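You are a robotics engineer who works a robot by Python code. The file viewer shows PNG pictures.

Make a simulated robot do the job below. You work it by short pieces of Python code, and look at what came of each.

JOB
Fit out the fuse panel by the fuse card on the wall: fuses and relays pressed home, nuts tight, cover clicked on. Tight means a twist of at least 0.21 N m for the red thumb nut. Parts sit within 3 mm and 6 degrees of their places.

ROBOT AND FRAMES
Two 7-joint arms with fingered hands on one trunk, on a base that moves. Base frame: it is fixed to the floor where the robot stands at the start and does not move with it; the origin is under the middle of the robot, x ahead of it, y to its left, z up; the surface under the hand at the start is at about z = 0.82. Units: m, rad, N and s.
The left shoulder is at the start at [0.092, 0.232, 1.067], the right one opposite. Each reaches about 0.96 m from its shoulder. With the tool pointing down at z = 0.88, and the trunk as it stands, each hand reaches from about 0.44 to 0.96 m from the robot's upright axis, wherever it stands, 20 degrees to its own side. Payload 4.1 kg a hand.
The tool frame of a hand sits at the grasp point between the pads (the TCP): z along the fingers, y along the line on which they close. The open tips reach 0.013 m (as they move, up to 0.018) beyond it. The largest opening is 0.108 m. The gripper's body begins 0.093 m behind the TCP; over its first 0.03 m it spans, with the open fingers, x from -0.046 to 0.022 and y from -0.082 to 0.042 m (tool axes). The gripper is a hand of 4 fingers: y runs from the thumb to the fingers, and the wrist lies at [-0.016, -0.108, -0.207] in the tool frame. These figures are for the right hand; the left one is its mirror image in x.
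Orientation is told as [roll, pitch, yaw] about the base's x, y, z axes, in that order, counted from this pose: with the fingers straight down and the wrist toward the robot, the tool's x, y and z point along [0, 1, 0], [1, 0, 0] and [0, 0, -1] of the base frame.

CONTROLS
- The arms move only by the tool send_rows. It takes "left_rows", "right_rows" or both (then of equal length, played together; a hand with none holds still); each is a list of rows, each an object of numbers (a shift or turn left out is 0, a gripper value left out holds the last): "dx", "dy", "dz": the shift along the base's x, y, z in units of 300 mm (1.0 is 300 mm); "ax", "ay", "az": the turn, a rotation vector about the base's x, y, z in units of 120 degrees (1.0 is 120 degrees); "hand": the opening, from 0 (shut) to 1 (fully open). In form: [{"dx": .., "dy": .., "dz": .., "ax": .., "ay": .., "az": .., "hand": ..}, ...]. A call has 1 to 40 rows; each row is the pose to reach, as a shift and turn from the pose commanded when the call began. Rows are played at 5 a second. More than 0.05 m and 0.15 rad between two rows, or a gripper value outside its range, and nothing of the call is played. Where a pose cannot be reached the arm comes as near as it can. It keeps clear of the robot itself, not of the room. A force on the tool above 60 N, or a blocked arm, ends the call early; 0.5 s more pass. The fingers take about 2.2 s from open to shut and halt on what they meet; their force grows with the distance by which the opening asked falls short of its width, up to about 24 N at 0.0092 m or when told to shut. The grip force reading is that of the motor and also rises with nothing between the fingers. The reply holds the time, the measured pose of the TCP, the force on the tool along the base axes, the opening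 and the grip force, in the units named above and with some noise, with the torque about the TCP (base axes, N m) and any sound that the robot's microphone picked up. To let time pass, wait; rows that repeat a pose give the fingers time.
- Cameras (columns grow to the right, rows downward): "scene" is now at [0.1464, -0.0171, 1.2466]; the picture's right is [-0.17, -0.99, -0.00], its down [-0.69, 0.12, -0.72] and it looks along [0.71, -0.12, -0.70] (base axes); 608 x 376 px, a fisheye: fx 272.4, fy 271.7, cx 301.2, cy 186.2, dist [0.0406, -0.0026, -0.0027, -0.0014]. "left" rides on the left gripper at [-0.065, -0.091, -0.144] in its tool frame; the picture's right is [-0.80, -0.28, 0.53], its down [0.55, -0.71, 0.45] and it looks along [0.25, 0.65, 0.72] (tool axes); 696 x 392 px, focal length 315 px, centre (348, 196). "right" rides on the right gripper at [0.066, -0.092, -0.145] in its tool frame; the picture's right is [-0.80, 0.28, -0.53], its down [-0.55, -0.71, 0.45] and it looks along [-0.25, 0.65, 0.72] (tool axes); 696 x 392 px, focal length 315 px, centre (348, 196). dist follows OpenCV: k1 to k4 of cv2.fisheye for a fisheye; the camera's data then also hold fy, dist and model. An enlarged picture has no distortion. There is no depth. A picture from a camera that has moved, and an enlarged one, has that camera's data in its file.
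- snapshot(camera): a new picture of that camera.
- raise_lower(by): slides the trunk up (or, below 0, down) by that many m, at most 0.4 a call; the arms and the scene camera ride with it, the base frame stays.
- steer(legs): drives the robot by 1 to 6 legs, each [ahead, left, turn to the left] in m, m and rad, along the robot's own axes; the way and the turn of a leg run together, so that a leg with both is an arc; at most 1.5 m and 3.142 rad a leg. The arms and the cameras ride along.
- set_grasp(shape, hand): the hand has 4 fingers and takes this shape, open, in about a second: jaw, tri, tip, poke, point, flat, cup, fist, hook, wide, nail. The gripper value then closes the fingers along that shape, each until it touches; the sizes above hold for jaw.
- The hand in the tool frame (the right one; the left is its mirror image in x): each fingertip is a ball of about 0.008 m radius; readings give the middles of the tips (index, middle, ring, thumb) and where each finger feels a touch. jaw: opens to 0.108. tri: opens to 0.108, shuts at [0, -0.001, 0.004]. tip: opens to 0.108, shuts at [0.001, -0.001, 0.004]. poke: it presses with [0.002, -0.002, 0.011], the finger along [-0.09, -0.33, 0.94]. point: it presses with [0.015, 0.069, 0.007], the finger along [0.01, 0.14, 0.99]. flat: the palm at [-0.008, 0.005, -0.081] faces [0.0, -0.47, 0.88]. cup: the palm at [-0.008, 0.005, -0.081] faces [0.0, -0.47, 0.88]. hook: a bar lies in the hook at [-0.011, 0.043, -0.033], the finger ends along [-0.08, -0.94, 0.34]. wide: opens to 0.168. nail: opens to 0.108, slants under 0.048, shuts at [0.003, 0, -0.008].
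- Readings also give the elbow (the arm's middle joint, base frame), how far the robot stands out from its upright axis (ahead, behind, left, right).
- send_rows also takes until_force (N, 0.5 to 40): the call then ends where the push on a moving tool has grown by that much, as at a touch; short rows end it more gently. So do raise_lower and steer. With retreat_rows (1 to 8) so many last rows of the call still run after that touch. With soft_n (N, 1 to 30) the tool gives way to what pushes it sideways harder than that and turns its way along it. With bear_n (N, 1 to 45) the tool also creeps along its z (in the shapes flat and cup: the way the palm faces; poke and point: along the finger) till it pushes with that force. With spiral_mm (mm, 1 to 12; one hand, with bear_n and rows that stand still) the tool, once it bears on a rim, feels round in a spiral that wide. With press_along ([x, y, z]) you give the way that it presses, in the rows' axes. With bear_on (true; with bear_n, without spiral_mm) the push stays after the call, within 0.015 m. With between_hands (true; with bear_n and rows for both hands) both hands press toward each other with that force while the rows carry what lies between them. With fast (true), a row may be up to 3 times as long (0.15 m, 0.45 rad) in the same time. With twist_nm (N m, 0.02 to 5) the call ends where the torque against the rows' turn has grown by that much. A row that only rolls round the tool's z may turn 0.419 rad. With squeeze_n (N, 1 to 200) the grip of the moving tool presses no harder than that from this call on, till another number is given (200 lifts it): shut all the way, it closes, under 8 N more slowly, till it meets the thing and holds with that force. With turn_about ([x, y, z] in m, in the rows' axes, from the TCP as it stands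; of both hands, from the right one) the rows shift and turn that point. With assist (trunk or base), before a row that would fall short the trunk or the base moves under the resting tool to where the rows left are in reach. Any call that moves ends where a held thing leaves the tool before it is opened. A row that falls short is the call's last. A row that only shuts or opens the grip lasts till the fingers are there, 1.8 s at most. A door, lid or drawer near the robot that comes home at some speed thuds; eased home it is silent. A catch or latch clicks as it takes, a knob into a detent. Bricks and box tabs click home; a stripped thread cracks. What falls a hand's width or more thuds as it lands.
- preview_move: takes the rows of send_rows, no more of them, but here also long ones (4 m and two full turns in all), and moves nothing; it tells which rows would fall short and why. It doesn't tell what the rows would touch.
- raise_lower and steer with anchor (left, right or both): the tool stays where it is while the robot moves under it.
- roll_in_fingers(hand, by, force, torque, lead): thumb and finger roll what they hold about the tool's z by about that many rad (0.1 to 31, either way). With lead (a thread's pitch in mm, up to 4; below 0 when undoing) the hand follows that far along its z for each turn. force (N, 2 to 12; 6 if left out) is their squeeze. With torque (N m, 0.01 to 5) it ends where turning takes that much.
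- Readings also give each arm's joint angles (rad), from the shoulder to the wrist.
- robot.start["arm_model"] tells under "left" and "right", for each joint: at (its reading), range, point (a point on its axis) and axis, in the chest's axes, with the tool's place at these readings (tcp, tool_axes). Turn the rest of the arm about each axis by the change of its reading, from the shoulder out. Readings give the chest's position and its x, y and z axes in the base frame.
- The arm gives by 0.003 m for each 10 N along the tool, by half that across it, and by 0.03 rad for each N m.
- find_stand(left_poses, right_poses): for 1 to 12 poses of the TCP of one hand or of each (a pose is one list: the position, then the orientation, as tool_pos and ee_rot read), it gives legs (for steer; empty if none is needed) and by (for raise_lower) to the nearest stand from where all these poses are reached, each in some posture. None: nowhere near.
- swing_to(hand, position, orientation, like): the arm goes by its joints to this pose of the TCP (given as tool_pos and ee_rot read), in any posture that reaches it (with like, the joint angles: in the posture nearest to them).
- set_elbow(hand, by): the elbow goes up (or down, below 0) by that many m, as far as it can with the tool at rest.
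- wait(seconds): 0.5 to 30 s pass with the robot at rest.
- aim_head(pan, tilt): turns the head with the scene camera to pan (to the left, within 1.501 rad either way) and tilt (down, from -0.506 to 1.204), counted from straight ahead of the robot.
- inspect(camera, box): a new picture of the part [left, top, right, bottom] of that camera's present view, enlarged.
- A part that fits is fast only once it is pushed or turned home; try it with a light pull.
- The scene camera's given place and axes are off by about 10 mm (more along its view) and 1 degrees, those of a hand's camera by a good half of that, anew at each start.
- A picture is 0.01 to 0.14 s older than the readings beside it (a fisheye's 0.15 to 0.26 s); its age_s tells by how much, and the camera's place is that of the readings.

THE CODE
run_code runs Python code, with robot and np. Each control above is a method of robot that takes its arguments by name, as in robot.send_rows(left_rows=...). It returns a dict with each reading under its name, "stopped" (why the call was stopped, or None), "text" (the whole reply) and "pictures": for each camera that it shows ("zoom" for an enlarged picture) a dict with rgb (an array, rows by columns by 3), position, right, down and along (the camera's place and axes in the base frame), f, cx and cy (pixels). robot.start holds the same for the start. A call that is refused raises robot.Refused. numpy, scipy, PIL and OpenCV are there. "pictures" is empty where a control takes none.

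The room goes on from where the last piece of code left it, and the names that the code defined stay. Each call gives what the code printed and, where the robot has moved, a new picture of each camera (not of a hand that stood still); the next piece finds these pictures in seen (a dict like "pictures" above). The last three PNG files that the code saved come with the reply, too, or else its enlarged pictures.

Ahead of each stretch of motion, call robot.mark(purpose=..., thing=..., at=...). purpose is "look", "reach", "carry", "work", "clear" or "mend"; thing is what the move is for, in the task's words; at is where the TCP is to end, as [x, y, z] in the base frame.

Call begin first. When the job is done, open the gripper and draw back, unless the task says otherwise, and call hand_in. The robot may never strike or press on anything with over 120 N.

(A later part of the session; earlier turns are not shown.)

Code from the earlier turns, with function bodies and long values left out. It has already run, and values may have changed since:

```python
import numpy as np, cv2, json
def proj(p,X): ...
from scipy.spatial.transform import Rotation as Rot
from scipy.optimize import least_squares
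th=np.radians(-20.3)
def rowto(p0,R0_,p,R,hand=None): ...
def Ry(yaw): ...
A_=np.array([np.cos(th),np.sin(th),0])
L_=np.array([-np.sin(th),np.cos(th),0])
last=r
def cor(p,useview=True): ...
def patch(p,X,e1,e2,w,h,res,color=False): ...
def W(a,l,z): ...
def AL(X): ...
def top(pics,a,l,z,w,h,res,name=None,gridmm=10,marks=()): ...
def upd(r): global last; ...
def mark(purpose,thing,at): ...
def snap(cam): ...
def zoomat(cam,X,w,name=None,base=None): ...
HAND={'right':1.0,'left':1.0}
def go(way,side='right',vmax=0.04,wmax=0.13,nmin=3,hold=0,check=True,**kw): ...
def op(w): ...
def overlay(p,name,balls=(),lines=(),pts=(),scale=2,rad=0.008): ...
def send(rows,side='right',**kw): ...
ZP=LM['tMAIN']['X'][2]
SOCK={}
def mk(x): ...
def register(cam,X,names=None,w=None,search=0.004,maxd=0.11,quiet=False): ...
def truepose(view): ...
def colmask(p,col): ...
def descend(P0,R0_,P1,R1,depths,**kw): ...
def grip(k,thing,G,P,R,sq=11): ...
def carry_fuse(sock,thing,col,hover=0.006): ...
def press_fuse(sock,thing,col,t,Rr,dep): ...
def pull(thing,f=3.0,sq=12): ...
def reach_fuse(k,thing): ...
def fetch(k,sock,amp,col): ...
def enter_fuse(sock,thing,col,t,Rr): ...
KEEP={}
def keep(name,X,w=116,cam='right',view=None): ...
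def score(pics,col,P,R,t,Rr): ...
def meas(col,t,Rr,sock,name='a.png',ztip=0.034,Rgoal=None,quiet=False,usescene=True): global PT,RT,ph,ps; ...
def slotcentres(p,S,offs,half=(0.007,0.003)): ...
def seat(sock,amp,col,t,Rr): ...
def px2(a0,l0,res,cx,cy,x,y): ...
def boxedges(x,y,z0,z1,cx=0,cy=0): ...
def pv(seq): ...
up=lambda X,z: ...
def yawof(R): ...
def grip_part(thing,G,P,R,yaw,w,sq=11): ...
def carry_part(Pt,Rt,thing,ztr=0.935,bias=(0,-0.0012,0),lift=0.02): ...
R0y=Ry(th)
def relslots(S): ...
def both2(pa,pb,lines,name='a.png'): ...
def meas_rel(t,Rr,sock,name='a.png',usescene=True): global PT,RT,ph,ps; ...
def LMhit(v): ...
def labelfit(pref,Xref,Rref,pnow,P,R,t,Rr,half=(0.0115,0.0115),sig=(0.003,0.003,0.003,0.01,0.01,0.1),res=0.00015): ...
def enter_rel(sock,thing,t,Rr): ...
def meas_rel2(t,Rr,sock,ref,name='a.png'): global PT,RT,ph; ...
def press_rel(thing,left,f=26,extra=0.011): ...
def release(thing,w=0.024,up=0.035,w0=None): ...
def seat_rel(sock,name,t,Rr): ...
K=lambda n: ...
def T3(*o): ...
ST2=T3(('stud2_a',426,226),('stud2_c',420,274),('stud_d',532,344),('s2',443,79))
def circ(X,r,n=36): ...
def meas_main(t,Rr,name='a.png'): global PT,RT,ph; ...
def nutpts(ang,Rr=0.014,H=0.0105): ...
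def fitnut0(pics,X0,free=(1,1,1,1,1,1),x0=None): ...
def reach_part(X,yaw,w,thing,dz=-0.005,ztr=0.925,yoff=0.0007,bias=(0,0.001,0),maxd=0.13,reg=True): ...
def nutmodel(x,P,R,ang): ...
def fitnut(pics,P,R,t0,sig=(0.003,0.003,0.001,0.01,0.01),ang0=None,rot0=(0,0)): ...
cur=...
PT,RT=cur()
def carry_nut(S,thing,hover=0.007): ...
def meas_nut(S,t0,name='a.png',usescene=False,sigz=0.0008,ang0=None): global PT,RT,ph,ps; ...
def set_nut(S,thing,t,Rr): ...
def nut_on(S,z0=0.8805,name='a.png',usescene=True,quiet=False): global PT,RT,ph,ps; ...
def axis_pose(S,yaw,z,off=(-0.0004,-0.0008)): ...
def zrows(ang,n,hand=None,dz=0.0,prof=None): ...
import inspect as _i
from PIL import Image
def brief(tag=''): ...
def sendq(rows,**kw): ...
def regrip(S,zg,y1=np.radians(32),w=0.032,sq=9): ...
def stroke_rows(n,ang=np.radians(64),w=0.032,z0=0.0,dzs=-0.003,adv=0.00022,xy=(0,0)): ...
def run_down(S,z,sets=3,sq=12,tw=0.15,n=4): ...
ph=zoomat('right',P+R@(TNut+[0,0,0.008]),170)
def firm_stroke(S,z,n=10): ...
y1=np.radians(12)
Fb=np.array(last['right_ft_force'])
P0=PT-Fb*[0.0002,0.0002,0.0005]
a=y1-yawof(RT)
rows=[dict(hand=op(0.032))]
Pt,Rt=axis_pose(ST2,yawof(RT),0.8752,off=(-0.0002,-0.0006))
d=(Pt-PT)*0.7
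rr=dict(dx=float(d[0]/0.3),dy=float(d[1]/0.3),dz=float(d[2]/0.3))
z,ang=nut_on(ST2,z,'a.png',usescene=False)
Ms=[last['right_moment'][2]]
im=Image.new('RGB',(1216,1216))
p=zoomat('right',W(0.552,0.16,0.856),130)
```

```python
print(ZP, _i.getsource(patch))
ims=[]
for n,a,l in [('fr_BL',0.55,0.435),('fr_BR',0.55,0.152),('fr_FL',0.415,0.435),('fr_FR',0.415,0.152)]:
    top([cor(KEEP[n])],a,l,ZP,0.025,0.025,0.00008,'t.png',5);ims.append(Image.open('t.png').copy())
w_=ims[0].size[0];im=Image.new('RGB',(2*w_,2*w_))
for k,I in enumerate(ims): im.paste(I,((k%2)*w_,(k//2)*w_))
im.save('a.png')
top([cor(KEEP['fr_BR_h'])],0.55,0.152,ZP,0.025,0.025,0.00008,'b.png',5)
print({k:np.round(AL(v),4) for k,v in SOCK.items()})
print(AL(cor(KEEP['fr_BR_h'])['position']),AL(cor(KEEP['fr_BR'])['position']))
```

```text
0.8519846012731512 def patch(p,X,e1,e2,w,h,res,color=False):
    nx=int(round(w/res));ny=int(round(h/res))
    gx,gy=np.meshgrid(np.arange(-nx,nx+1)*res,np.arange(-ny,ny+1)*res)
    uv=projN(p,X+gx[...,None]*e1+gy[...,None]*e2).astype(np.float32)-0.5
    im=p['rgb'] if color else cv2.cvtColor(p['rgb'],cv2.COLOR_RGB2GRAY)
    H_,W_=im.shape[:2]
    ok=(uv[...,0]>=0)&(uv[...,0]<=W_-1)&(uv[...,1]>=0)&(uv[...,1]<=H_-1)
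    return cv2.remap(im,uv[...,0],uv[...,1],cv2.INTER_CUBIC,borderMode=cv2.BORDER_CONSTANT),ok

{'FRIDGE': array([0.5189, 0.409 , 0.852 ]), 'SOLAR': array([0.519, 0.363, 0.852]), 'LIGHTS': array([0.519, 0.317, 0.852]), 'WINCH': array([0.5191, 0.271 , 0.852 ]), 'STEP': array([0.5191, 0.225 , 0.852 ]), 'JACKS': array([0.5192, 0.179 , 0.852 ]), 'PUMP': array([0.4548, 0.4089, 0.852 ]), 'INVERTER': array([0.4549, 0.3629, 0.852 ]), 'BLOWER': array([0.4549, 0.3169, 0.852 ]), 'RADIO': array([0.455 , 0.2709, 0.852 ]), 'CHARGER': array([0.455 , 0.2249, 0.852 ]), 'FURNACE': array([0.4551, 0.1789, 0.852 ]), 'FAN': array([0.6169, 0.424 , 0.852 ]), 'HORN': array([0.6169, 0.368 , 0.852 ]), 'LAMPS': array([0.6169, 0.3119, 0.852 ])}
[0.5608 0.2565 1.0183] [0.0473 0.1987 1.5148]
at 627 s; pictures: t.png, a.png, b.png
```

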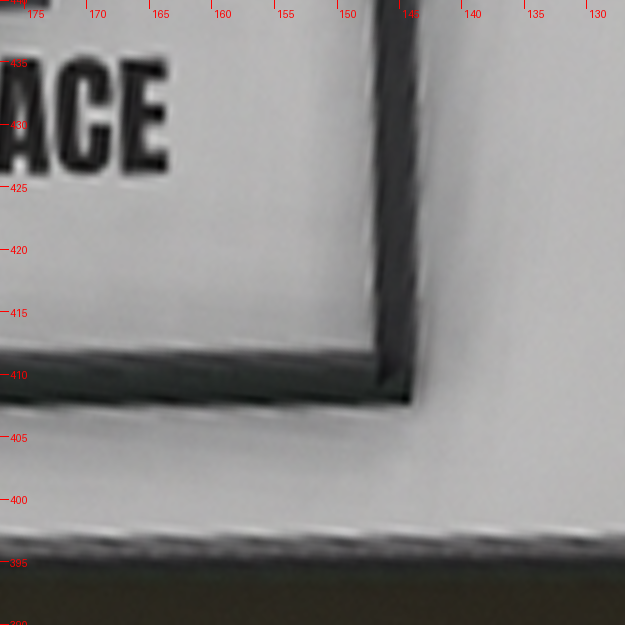

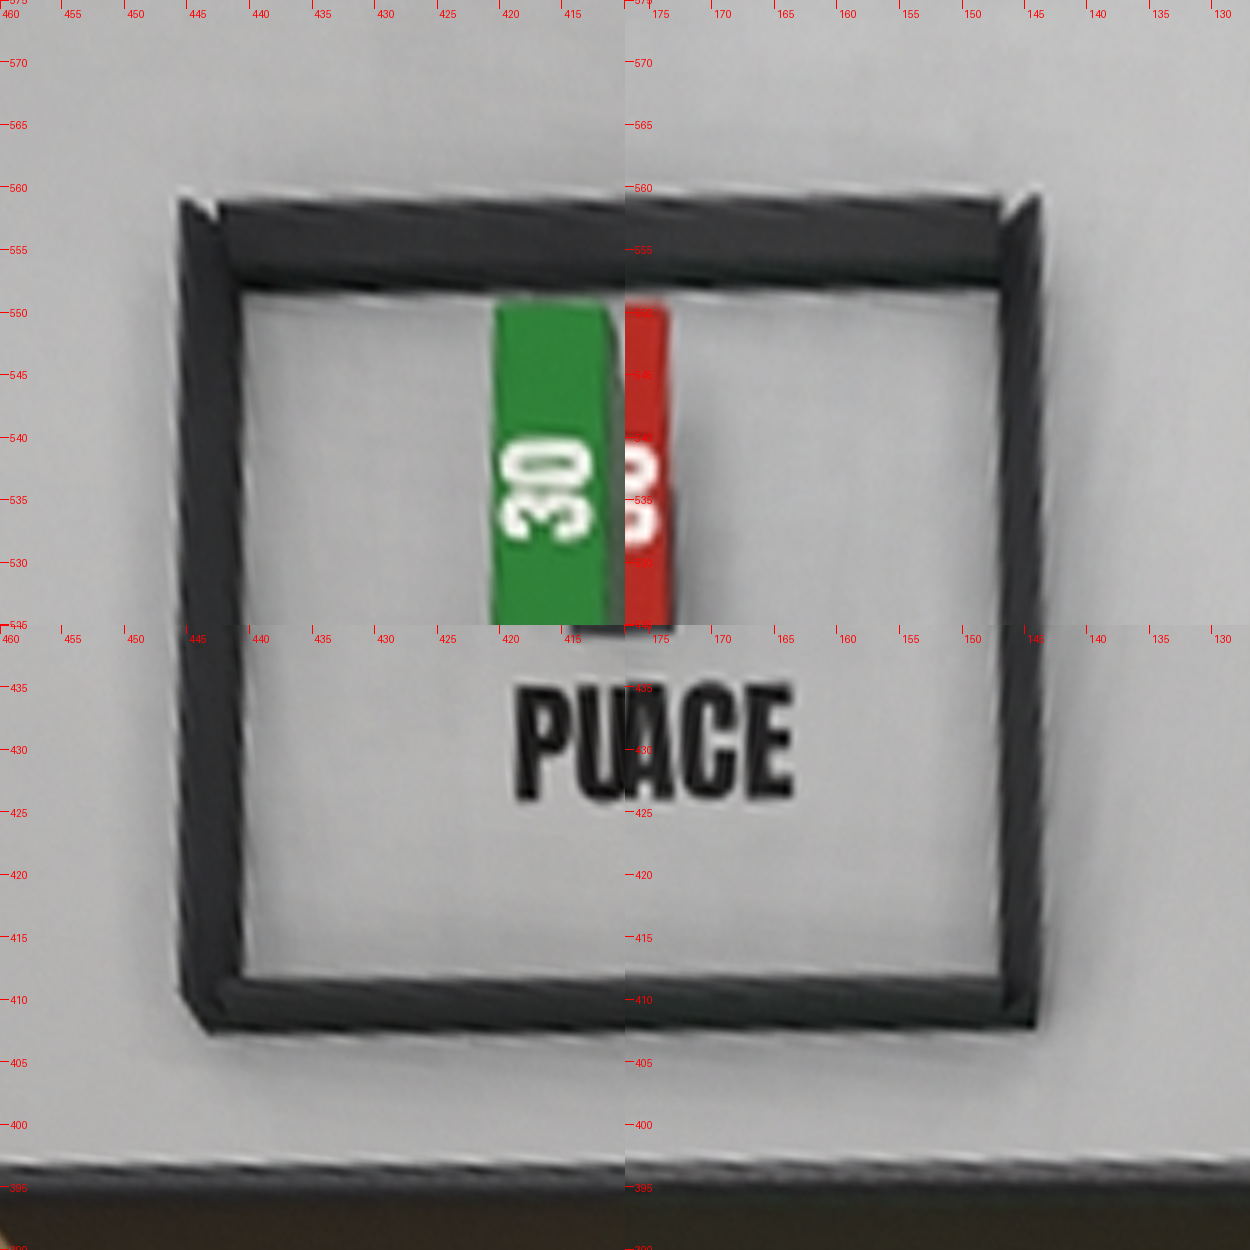

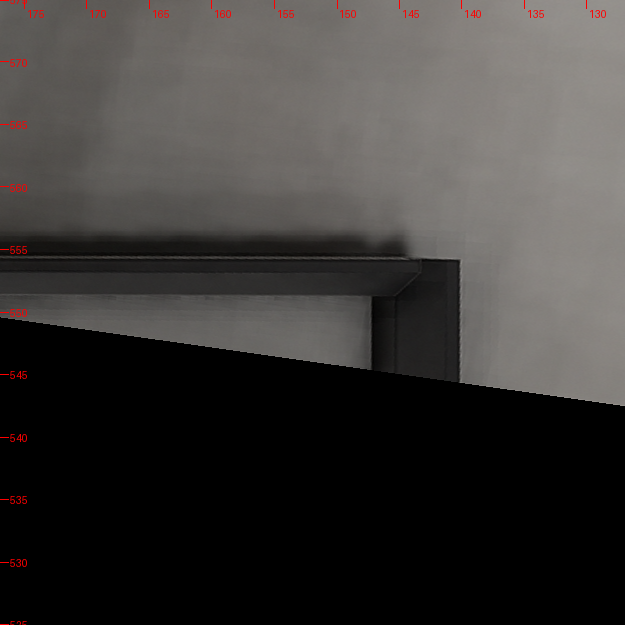

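```python
FC=W(0.4811,0.2938,ZP)
def covpts(x):
    a,l,y,D,Wd,H,hw,hl,hh,z0=x;C=W(a,l,z0);ea=np.array([np.cos(th+y),np.sin(th+y),0]);el=np.array([-np.sin(th+y),np.cos(th+y),0]);ez=np.array([0,0,1.])
    P={}
    for nb,sa in(('B',1),('F',-1)):
        for nl,sl in(('L',1),('R',-1)):
            P['b'+nb+nl]=C+sa*D/2*ea+sl*Wd/2*el;P['t'+nb+nl]=P['b'+nb+nl]+H*ez
            P['hb'+nb+nl]=C+sa*hw/2*ea+sl*hl/2*el+H*ez;P['ht'+nb+nl]=P['hb'+nb+nl]+hh*ez
    return P
obs=[('cov2L','bFL',333,465),('cov2L','bBL',247,215),('cov2L','tBL',250,164),('cov2L','tFL',340,414),('cov2R','bFR',353,465),('cov2R','tFR',376,414),('cov2R','tBR',238,179),
     ('cov2h','htBL',218,306),('cov2h','htFL',228,326),('cov2h','htFR',370,303),('cov2h','htBR',359,284),('cov2h','hbFL',225,353),('cov2h','hbFR',365,329),('cov2h','hbBL',215,332),('cov2h','tBR',555,169)]
def f(x):
    P=covpts(x);return np.r_[np.concatenate([proj(cor(KEEP[n]),P[k])-[u,v] for n,k,u,v in obs]),(x[9]-0.826)/0.0005]
s=least_squares(f,[0.68,-0.076,0.11,0.14,0.292,0.032,0.012,0.06,0.017,0.826],x_scale=0.001);CX=s.x;print(np.round(CX,4),np.degrees(CX[2]),np.round(s.fun,1))
def covlines(P,handle=True):
    L=[[P[p+k] for k in('BL','BR','FR','FL','BL')] for p in(['b','t']+(['hb','ht'] if handle else []))]
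    return L+[[P['b'+k],P['t'+k]] for k in('BL','BR','FR','FL')]
overlay(KEEP['cov2'],'a.png',lines=covlines(covpts(CX)));overlay(KEEP['cov2hz'],'b.png',lines=covlines(covpts(CX)));overlay(KEEP['cov2h'],'c.png',lines=covlines(covpts(CX)))
```

```text
[ 0.6825 -0.0743  0.113   0.139   0.2916  0.031   0.0113  0.0592  0.0157  0.826 ] 6.473235851233544 [ 0.2 -0.3  0.3  0.3  0.6 -3.1 -0.7 -1.  -0.9 -0.4  1.7 -2.4 -1.6 -0.6  2.   0.3  1.2  0.2  0.7  0.8  1.6  0.1 -2.3  1.5 -2.7  3.1 -1.3  2.6  1.
 -1.  -0. ]
at 627 s; pictures: a.png, b.png, c.png
```

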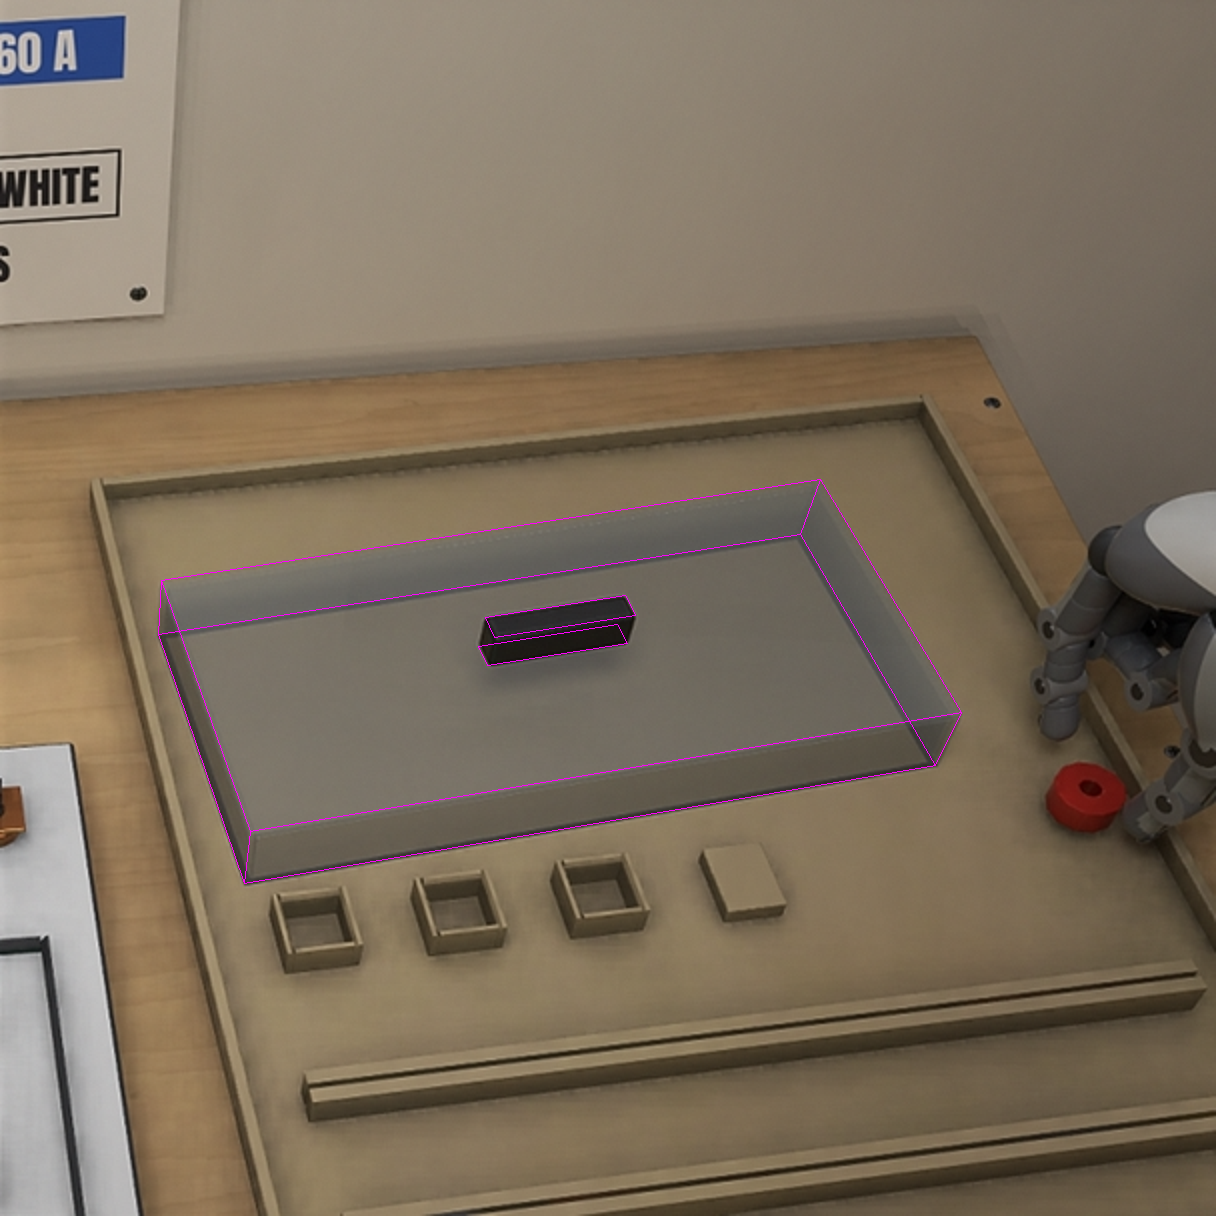

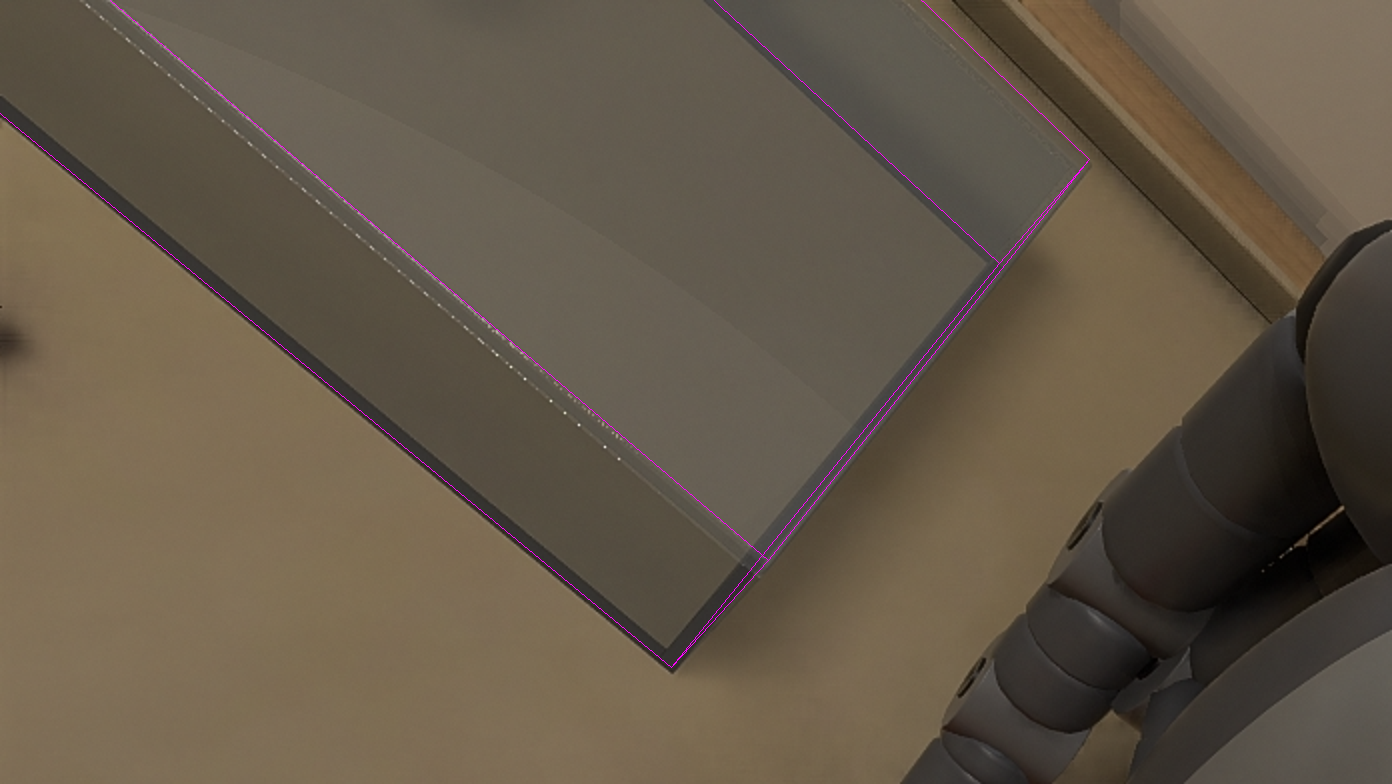

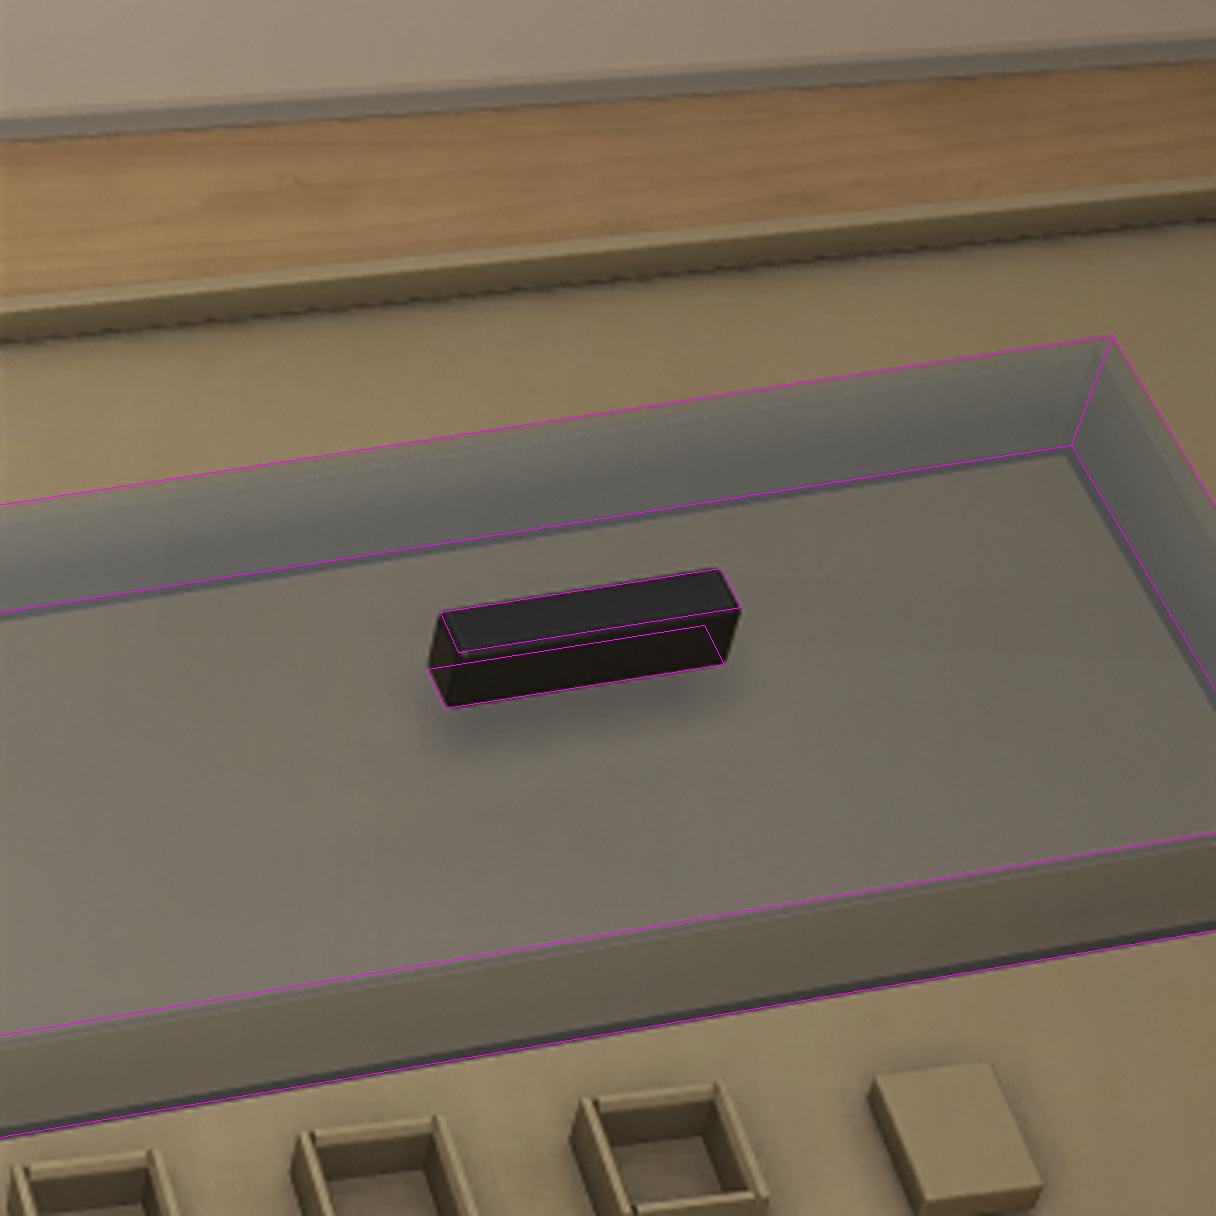

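```python
release('red thumb nut',w=0.036,up=0.04,w0=0.031)
yc=CX[2];Rc=Ry(th+yc);HC=W(CX[0],CX[1],0.8727)
GC=up(HC,0.8708)+Rc@np.array([0.0003,0.0005,0])
mark('reach','cover',GC)
upd(robot.set_grasp(shape='tri',hand='right'));HAND['right']=1.0
P,R=cur();y0=yawof(R);d=(GC-P)*[1,1,0];n=d/np.linalg.norm(d)
go([(up(P+0.04*n,0.928),Ry(th+y0+(yc-y0)*0.2),0.85),(up(GC-0.025*n,0.922),Rc,op(0.036),0.028),(GC+[0,0,0.022],Rc,op(0.030),0.016),(GC+[0,0,0.004],Rc,None,0.01)])
P,R=cur();print(AL(P-GC)*1000,np.degrees(yawof(R)),last['right_fingertips'])
ph=zoomat('right',up(HC,0.865),260);overlay(ph,'a.png',lines=covlines(covpts(CX)))
pf=dict(snap('right'),cam='right');overlay(pf,'b.png',lines=[np.linspace(l[i],l[i+1],20) for l in covlines(covpts(CX)) for i in range(len(l)-1)])
```

```text
t 628.1 AL [0.6147 0.1589 0.9152] rot [  0.63   0.4  -28.46] F [-0.4, -0.5, -0.1] M [-0.02, -0.03, -0.01] w 0.0374 gf 0.1 q [0.853, 0.469, -1.089, 1.573, 0.328, -1.649, 1.731] stop None
   > right joints allow a turn about the tool's z of: [1.571, -2.967]
t 632.1 AL [ 0.6821 -0.0736  0.8746] rot [-0.11  0.11  6.61] F [-0.3, -0.5, -1.0] M [0.02, 0.0, -0.01] w 0.0283 gf 0.0 q [0.754, 0.93, -1.091, 1.44, 0.654, -0.771, 0.932] stop None
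   > right joints allow a turn about the tool's z of: [1.92, -0.524]
[-1.8103 -0.4023  2.8798] 6.60215274847031 [[0.0092, 0.0221, 0.0034], [-0.0106, 0.0232, 0.0043], [-0.027, -0.0069, -0.0588], [-0.0018, -0.0236, 0.0041]]
at 632 s; pictures: scene, right, a.png, b.png
```

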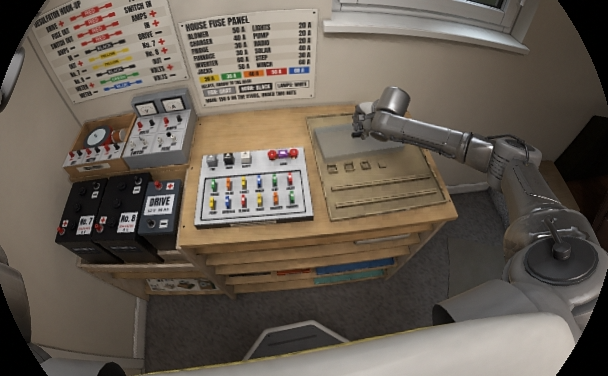

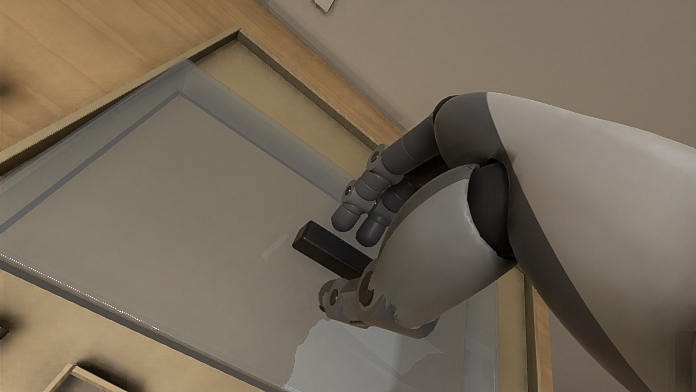

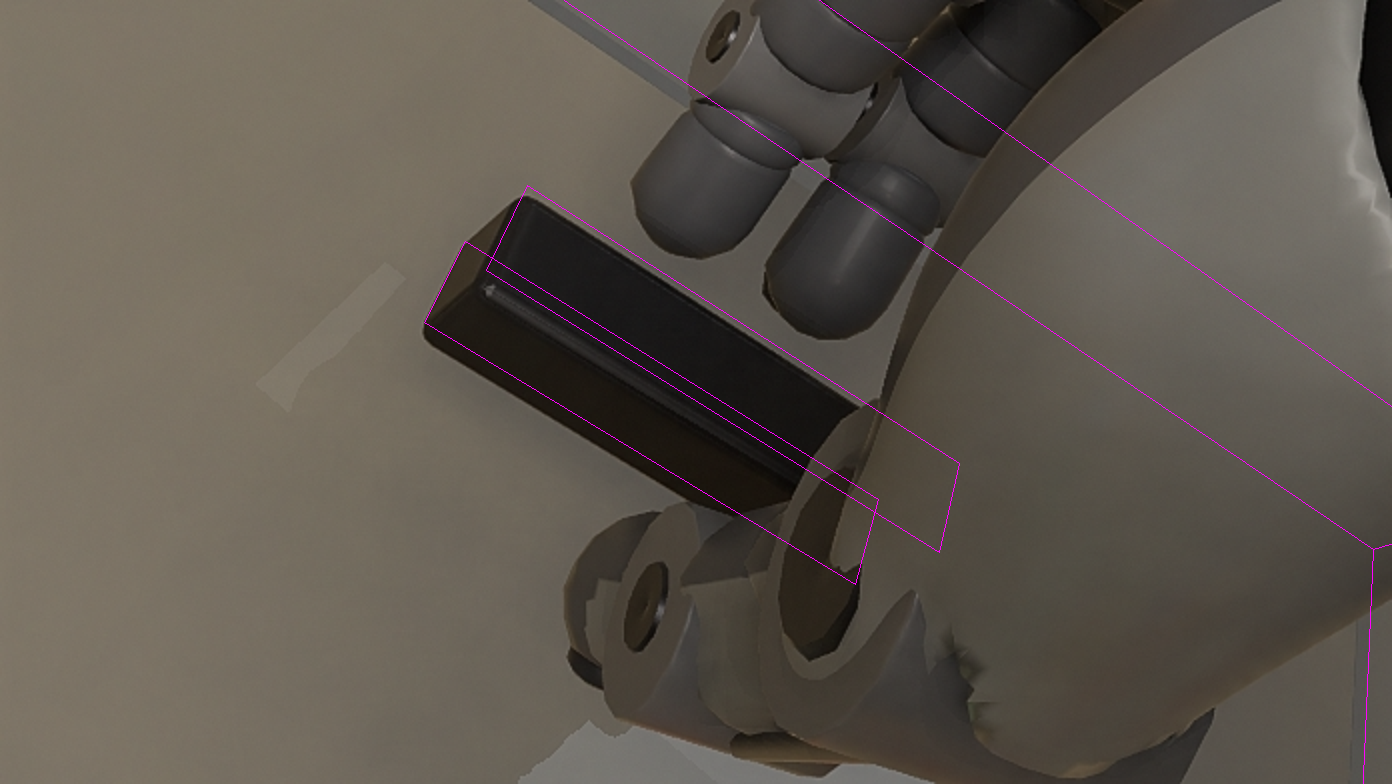

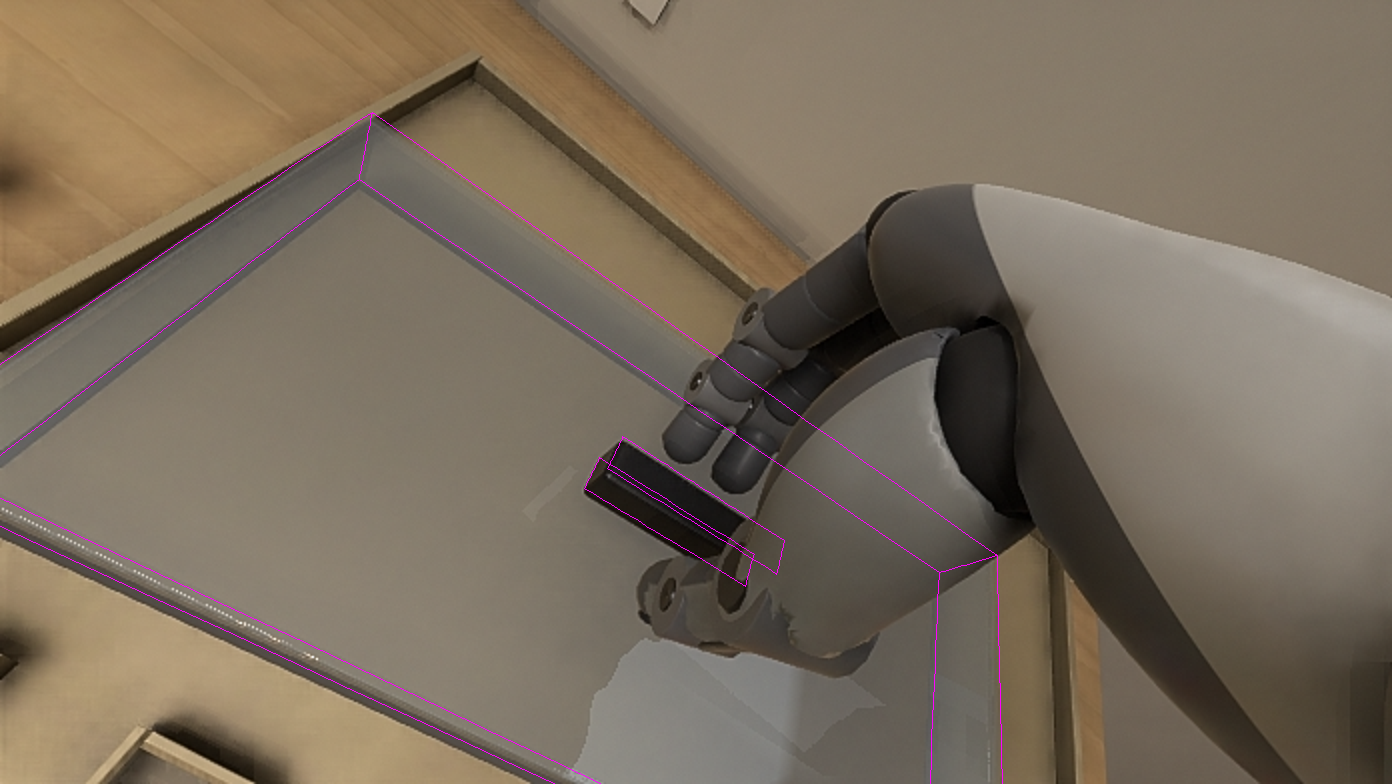

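```python
GC2=GC+W(-0.0008,0,0)
mark('reach','cover',GC2)
r=rowto(P,R,P+(GC2-P)*0.9,Rc)
send([dict(r,hand=op(0.022)),dict(r,hand=0.0)],squeeze_n=12);print(last['right_fingertips'])
P,R=cur();print(AL(P-GC2)*1000)
ph=zoomat('right',up(HC,0.865),260);overlay(ph,'a.png',lines=covlines(covpts(CX)))
pf=dict(snap('right'),cam='right');overlay(pf,'b.png',lines=[np.linspace(l[i],l[i+1],20) for l in covlines(covpts(CX)) for i in range(len(l)-1)])
```

```text
t 634.2 AL [ 0.683  -0.0758  0.871 ] rot [-0.11 -0.17  6.61] F [0.8, -0.2, 0.4] M [0.01, 0.0, 0.05] w 0.0111 gf 12.6 q [0.747, 0.925, -1.089, 1.436, 0.639, -0.764, 0.939] stop None
   > right_touch: [[0.0093, 0.0067, 0.0042], [-0.0101, 0.0071, 0.0044], -, [0.0004, -0.0076, 0.0027]]
   > right joints allow a turn about the tool's z of: [1.92, -0.524]
[[0.0093, 0.0119, 0.0042], [-0.0098, 0.0108, 0.0042], [-0.0261, -0.0077, -0.066], [0.0002, -0.0124, 0.0036]]
[ 1.6863 -1.3158  0.5165]
at 634 s; pictures: scene, right, a.png, b.png
```

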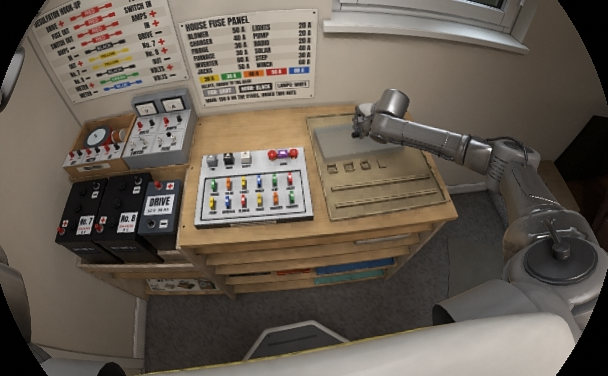

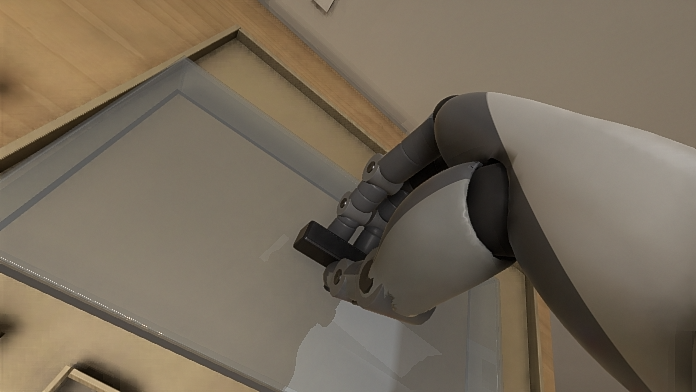

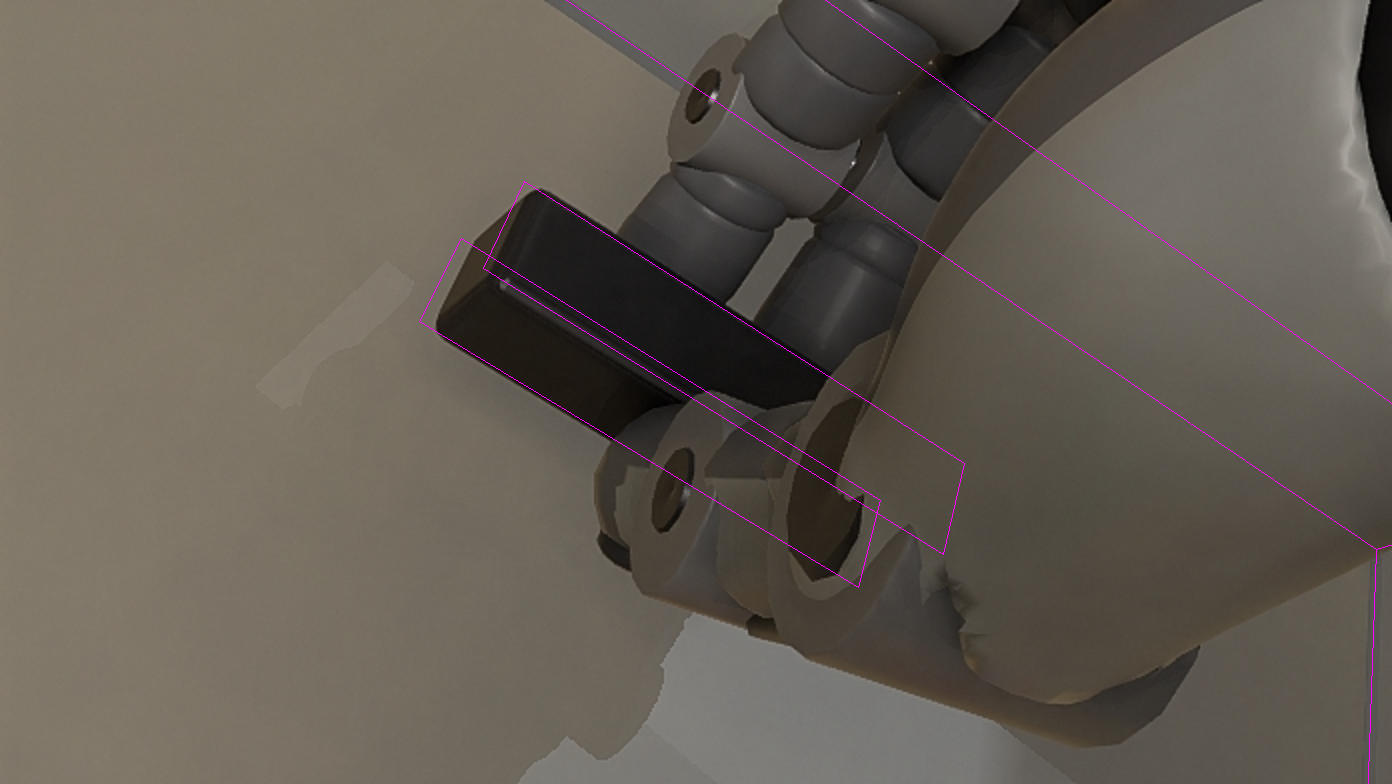

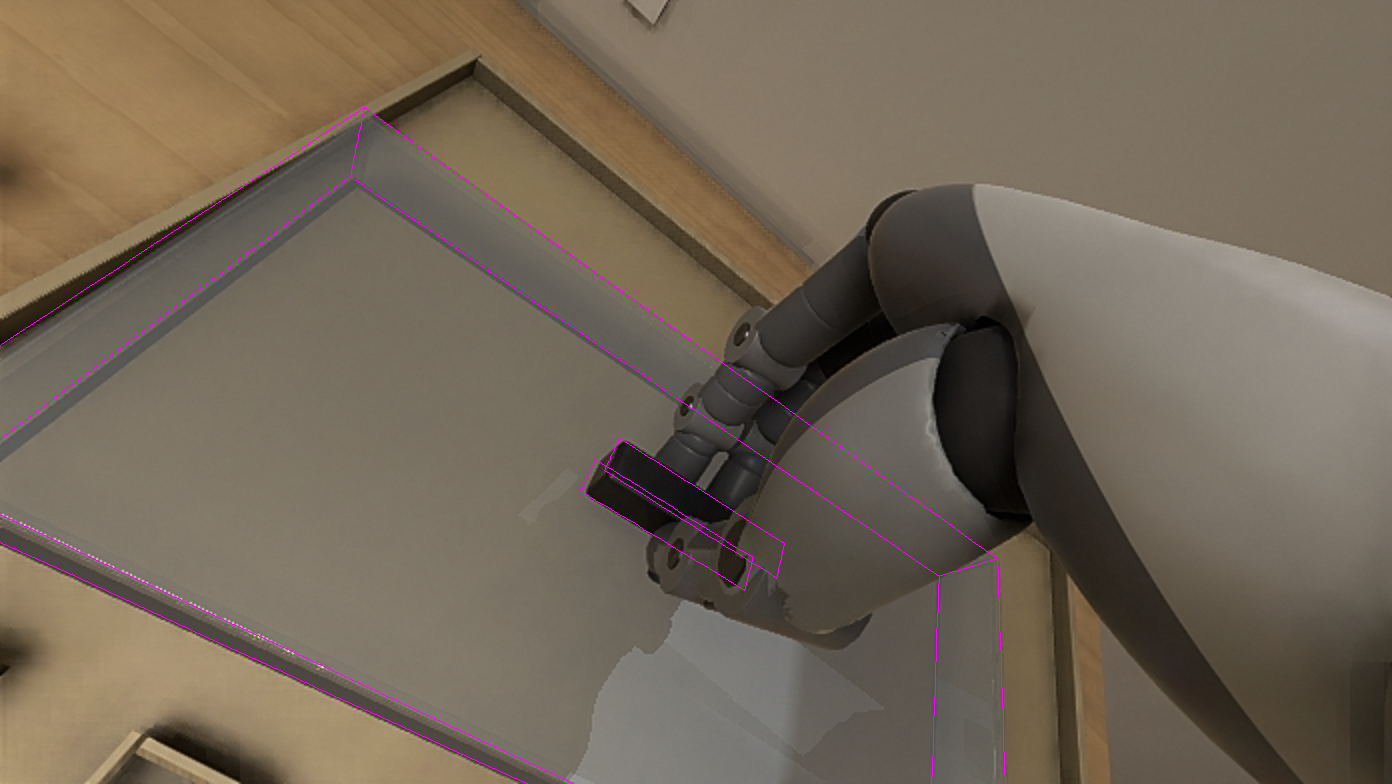

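```python
P,R=cur();Cb=W(CX[0],CX[1],0.826)
tC=np.array([0.0,-0.0005,0.045]);print(R.T@(Cb-P))
Pt=up(FC,0.878)-R0y@tC;mark('carry','cover',Pt);y0=yawof(R)
d=(Pt-P)*[1,1,0];n=d/np.linalg.norm(d)
go([(P+[0,0,0.03],R,None,0.009),(up(P+0.012*n,0.94),R,None,0.018),(up(P+0.07*n,0.963),Ry(th+y0*0.85),None,0.024),(up(Pt-0.04*n,0.963),Ry(th+y0*0.05),None,0.028),(Pt+[0,0,0.016],R0y,None,0.014),(Pt+[0,0,0.001],R0y,None,0.008),(Pt,R0y,None,0.001)])
print(last['right_fingertips'])
```

```text
[ 0.0012 -0.0015  0.0453]
t 640.2 AL [0.4795 0.2959 0.9232] rot [0.   0.06 0.19] F [-1.1, -0.2, -2.1] M [-0.01, -0.03, -0.01] w 0.0122 gf 11.9 q [0.869, 0.368, -1.295, 1.855, 0.269, -1.67, 1.625] stop None
   > right_touch: [[0.0085, 0.0062, 0.004], [-0.01, 0.0066, 0.004], -, [0.0008, -0.0069, 0.0035]]
   > right joints allow a turn about the tool's z of: [0.524, -1.571]
[[0.0093, 0.0119, 0.0042], [-0.0098, 0.0108, 0.0042], [-0.0266, -0.0053, -0.0711], [0.0001, -0.0129, 0.0023]]
at 640 s; pictures: scene, right
```

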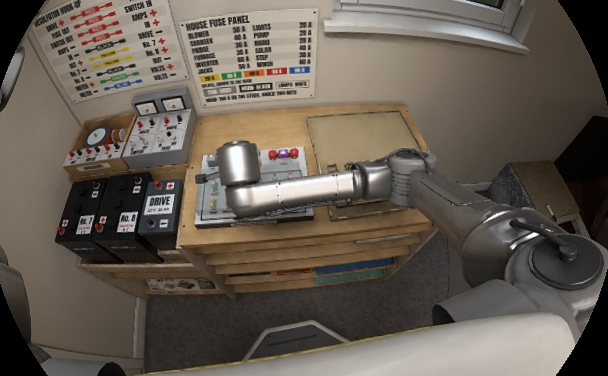

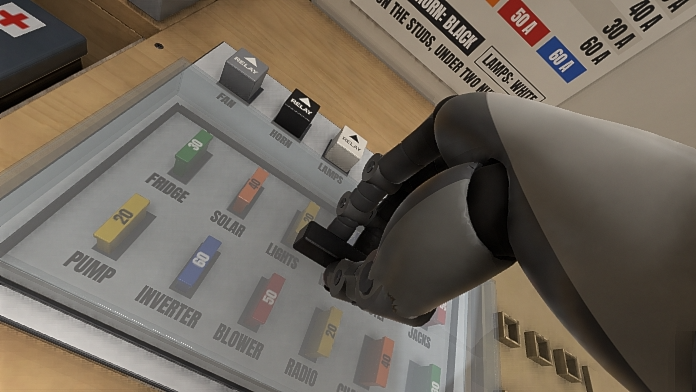

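```python
CD,CW,CH=0.1398,0.2922,0.031
def covmodel(x):
    # x: a,l,z of bottom centre, rotations about A_, L_, z
    C=W(x[0],x[1],x[2]);Rr=Rot.from_rotvec(x[3]*A_+x[4]*L_+x[5]*np.array([0,0,1.])).as_matrix();ea,el,ez=Rr@A_,Rr@L_,Rr@np.array([0,0,1.])
    P={}
    for nb,sa in(('B',1),('F',-1)):
        for nl,sl in(('L',1),('R',-1)):
            P['b'+nb+nl]=C+sa*CD/2*ea+sl*CW/2*el;P['t'+nb+nl]=P['b'+nb+nl]+CH*ez
            P['hb'+nb+nl]=C+sa*0.006*ea+sl*0.03*el+CH*ez;P['ht'+nb+nl]=P['hb'+nb+nl]+0.016*ez
    return P
def dense(L,n=20): return [np.linspace(l[i],l[i+1],n) for l in L for i in range(len(l)-1)]
def covviews(xc):
    global PT,RT,CV
    vh=register('right',FC,maxd=0.25);PT,RT=truepose(vh)
    vs=register('scene',FC,maxd=0.35)
    M=covmodel(xc);CV={}
    pf=dict(snap('right'),cam='right',view=vh);CV['full']=pf
    for n,X,w in [('hBL',(M['bBL']+M['tBL'])/2,170),('hF',M['bFL']*0.75+M['bFR']*0.25,330),('hR',M['bFR']*0.45+M['bBR']*0.55,240),('hH',M['htFL'],120)]:
        p=zoomat('right',X,w);p['view']=vh;CV[n]=p
    for k in('BL','BR','FL','FR'):
        p=zoomat('scene',(M['b'+k]+M['t'+k])/2,45);p['view']=vs;CV['s'+k]=p
def covshow(xc,names,out,lines=True):
    L=dense(covlines(covmodel(xc))) if lines else [];ims=[]
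    for n in names:
        overlay(CV[n],'/tmp/t.jpg',lines=L,scale=1);ims.append(Image.open('/tmp/t.jpg').copy())
    w_,h_=ims[0].size;im=Image.new('RGB',(2*w_,2*h_))
    for k,I in enumerate(ims): im.paste(I,((k%2)*w_,(k//2)*h_))
    im.save(out)
xc=np.array([0.480,0.2965,0.878,0,0,0.])
covviews(xc);print(AL(PT),np.degrees(yawof(RT)))
covshow(xc,['sBL','sBR','sFL','sFR'],'a.png',False);covshow(xc,['hBL','hH','hF','hR'],'b.png',False);covshow(xc,['hBL','hH','hF','hR'],'c.png')
```

```text
right169 8 marks [-2.6 -0.7  2.6 -0.2 -0.5  0.6] rms mm 0.03
scene170 3 marks [-0.7  0.1  1.5 -0.1  0.   0. ] rms mm 0.04
[0.4803 0.2967 0.9228] 0.24187716172186985
at 640 s; pictures: a.png, b.png, c.png
```

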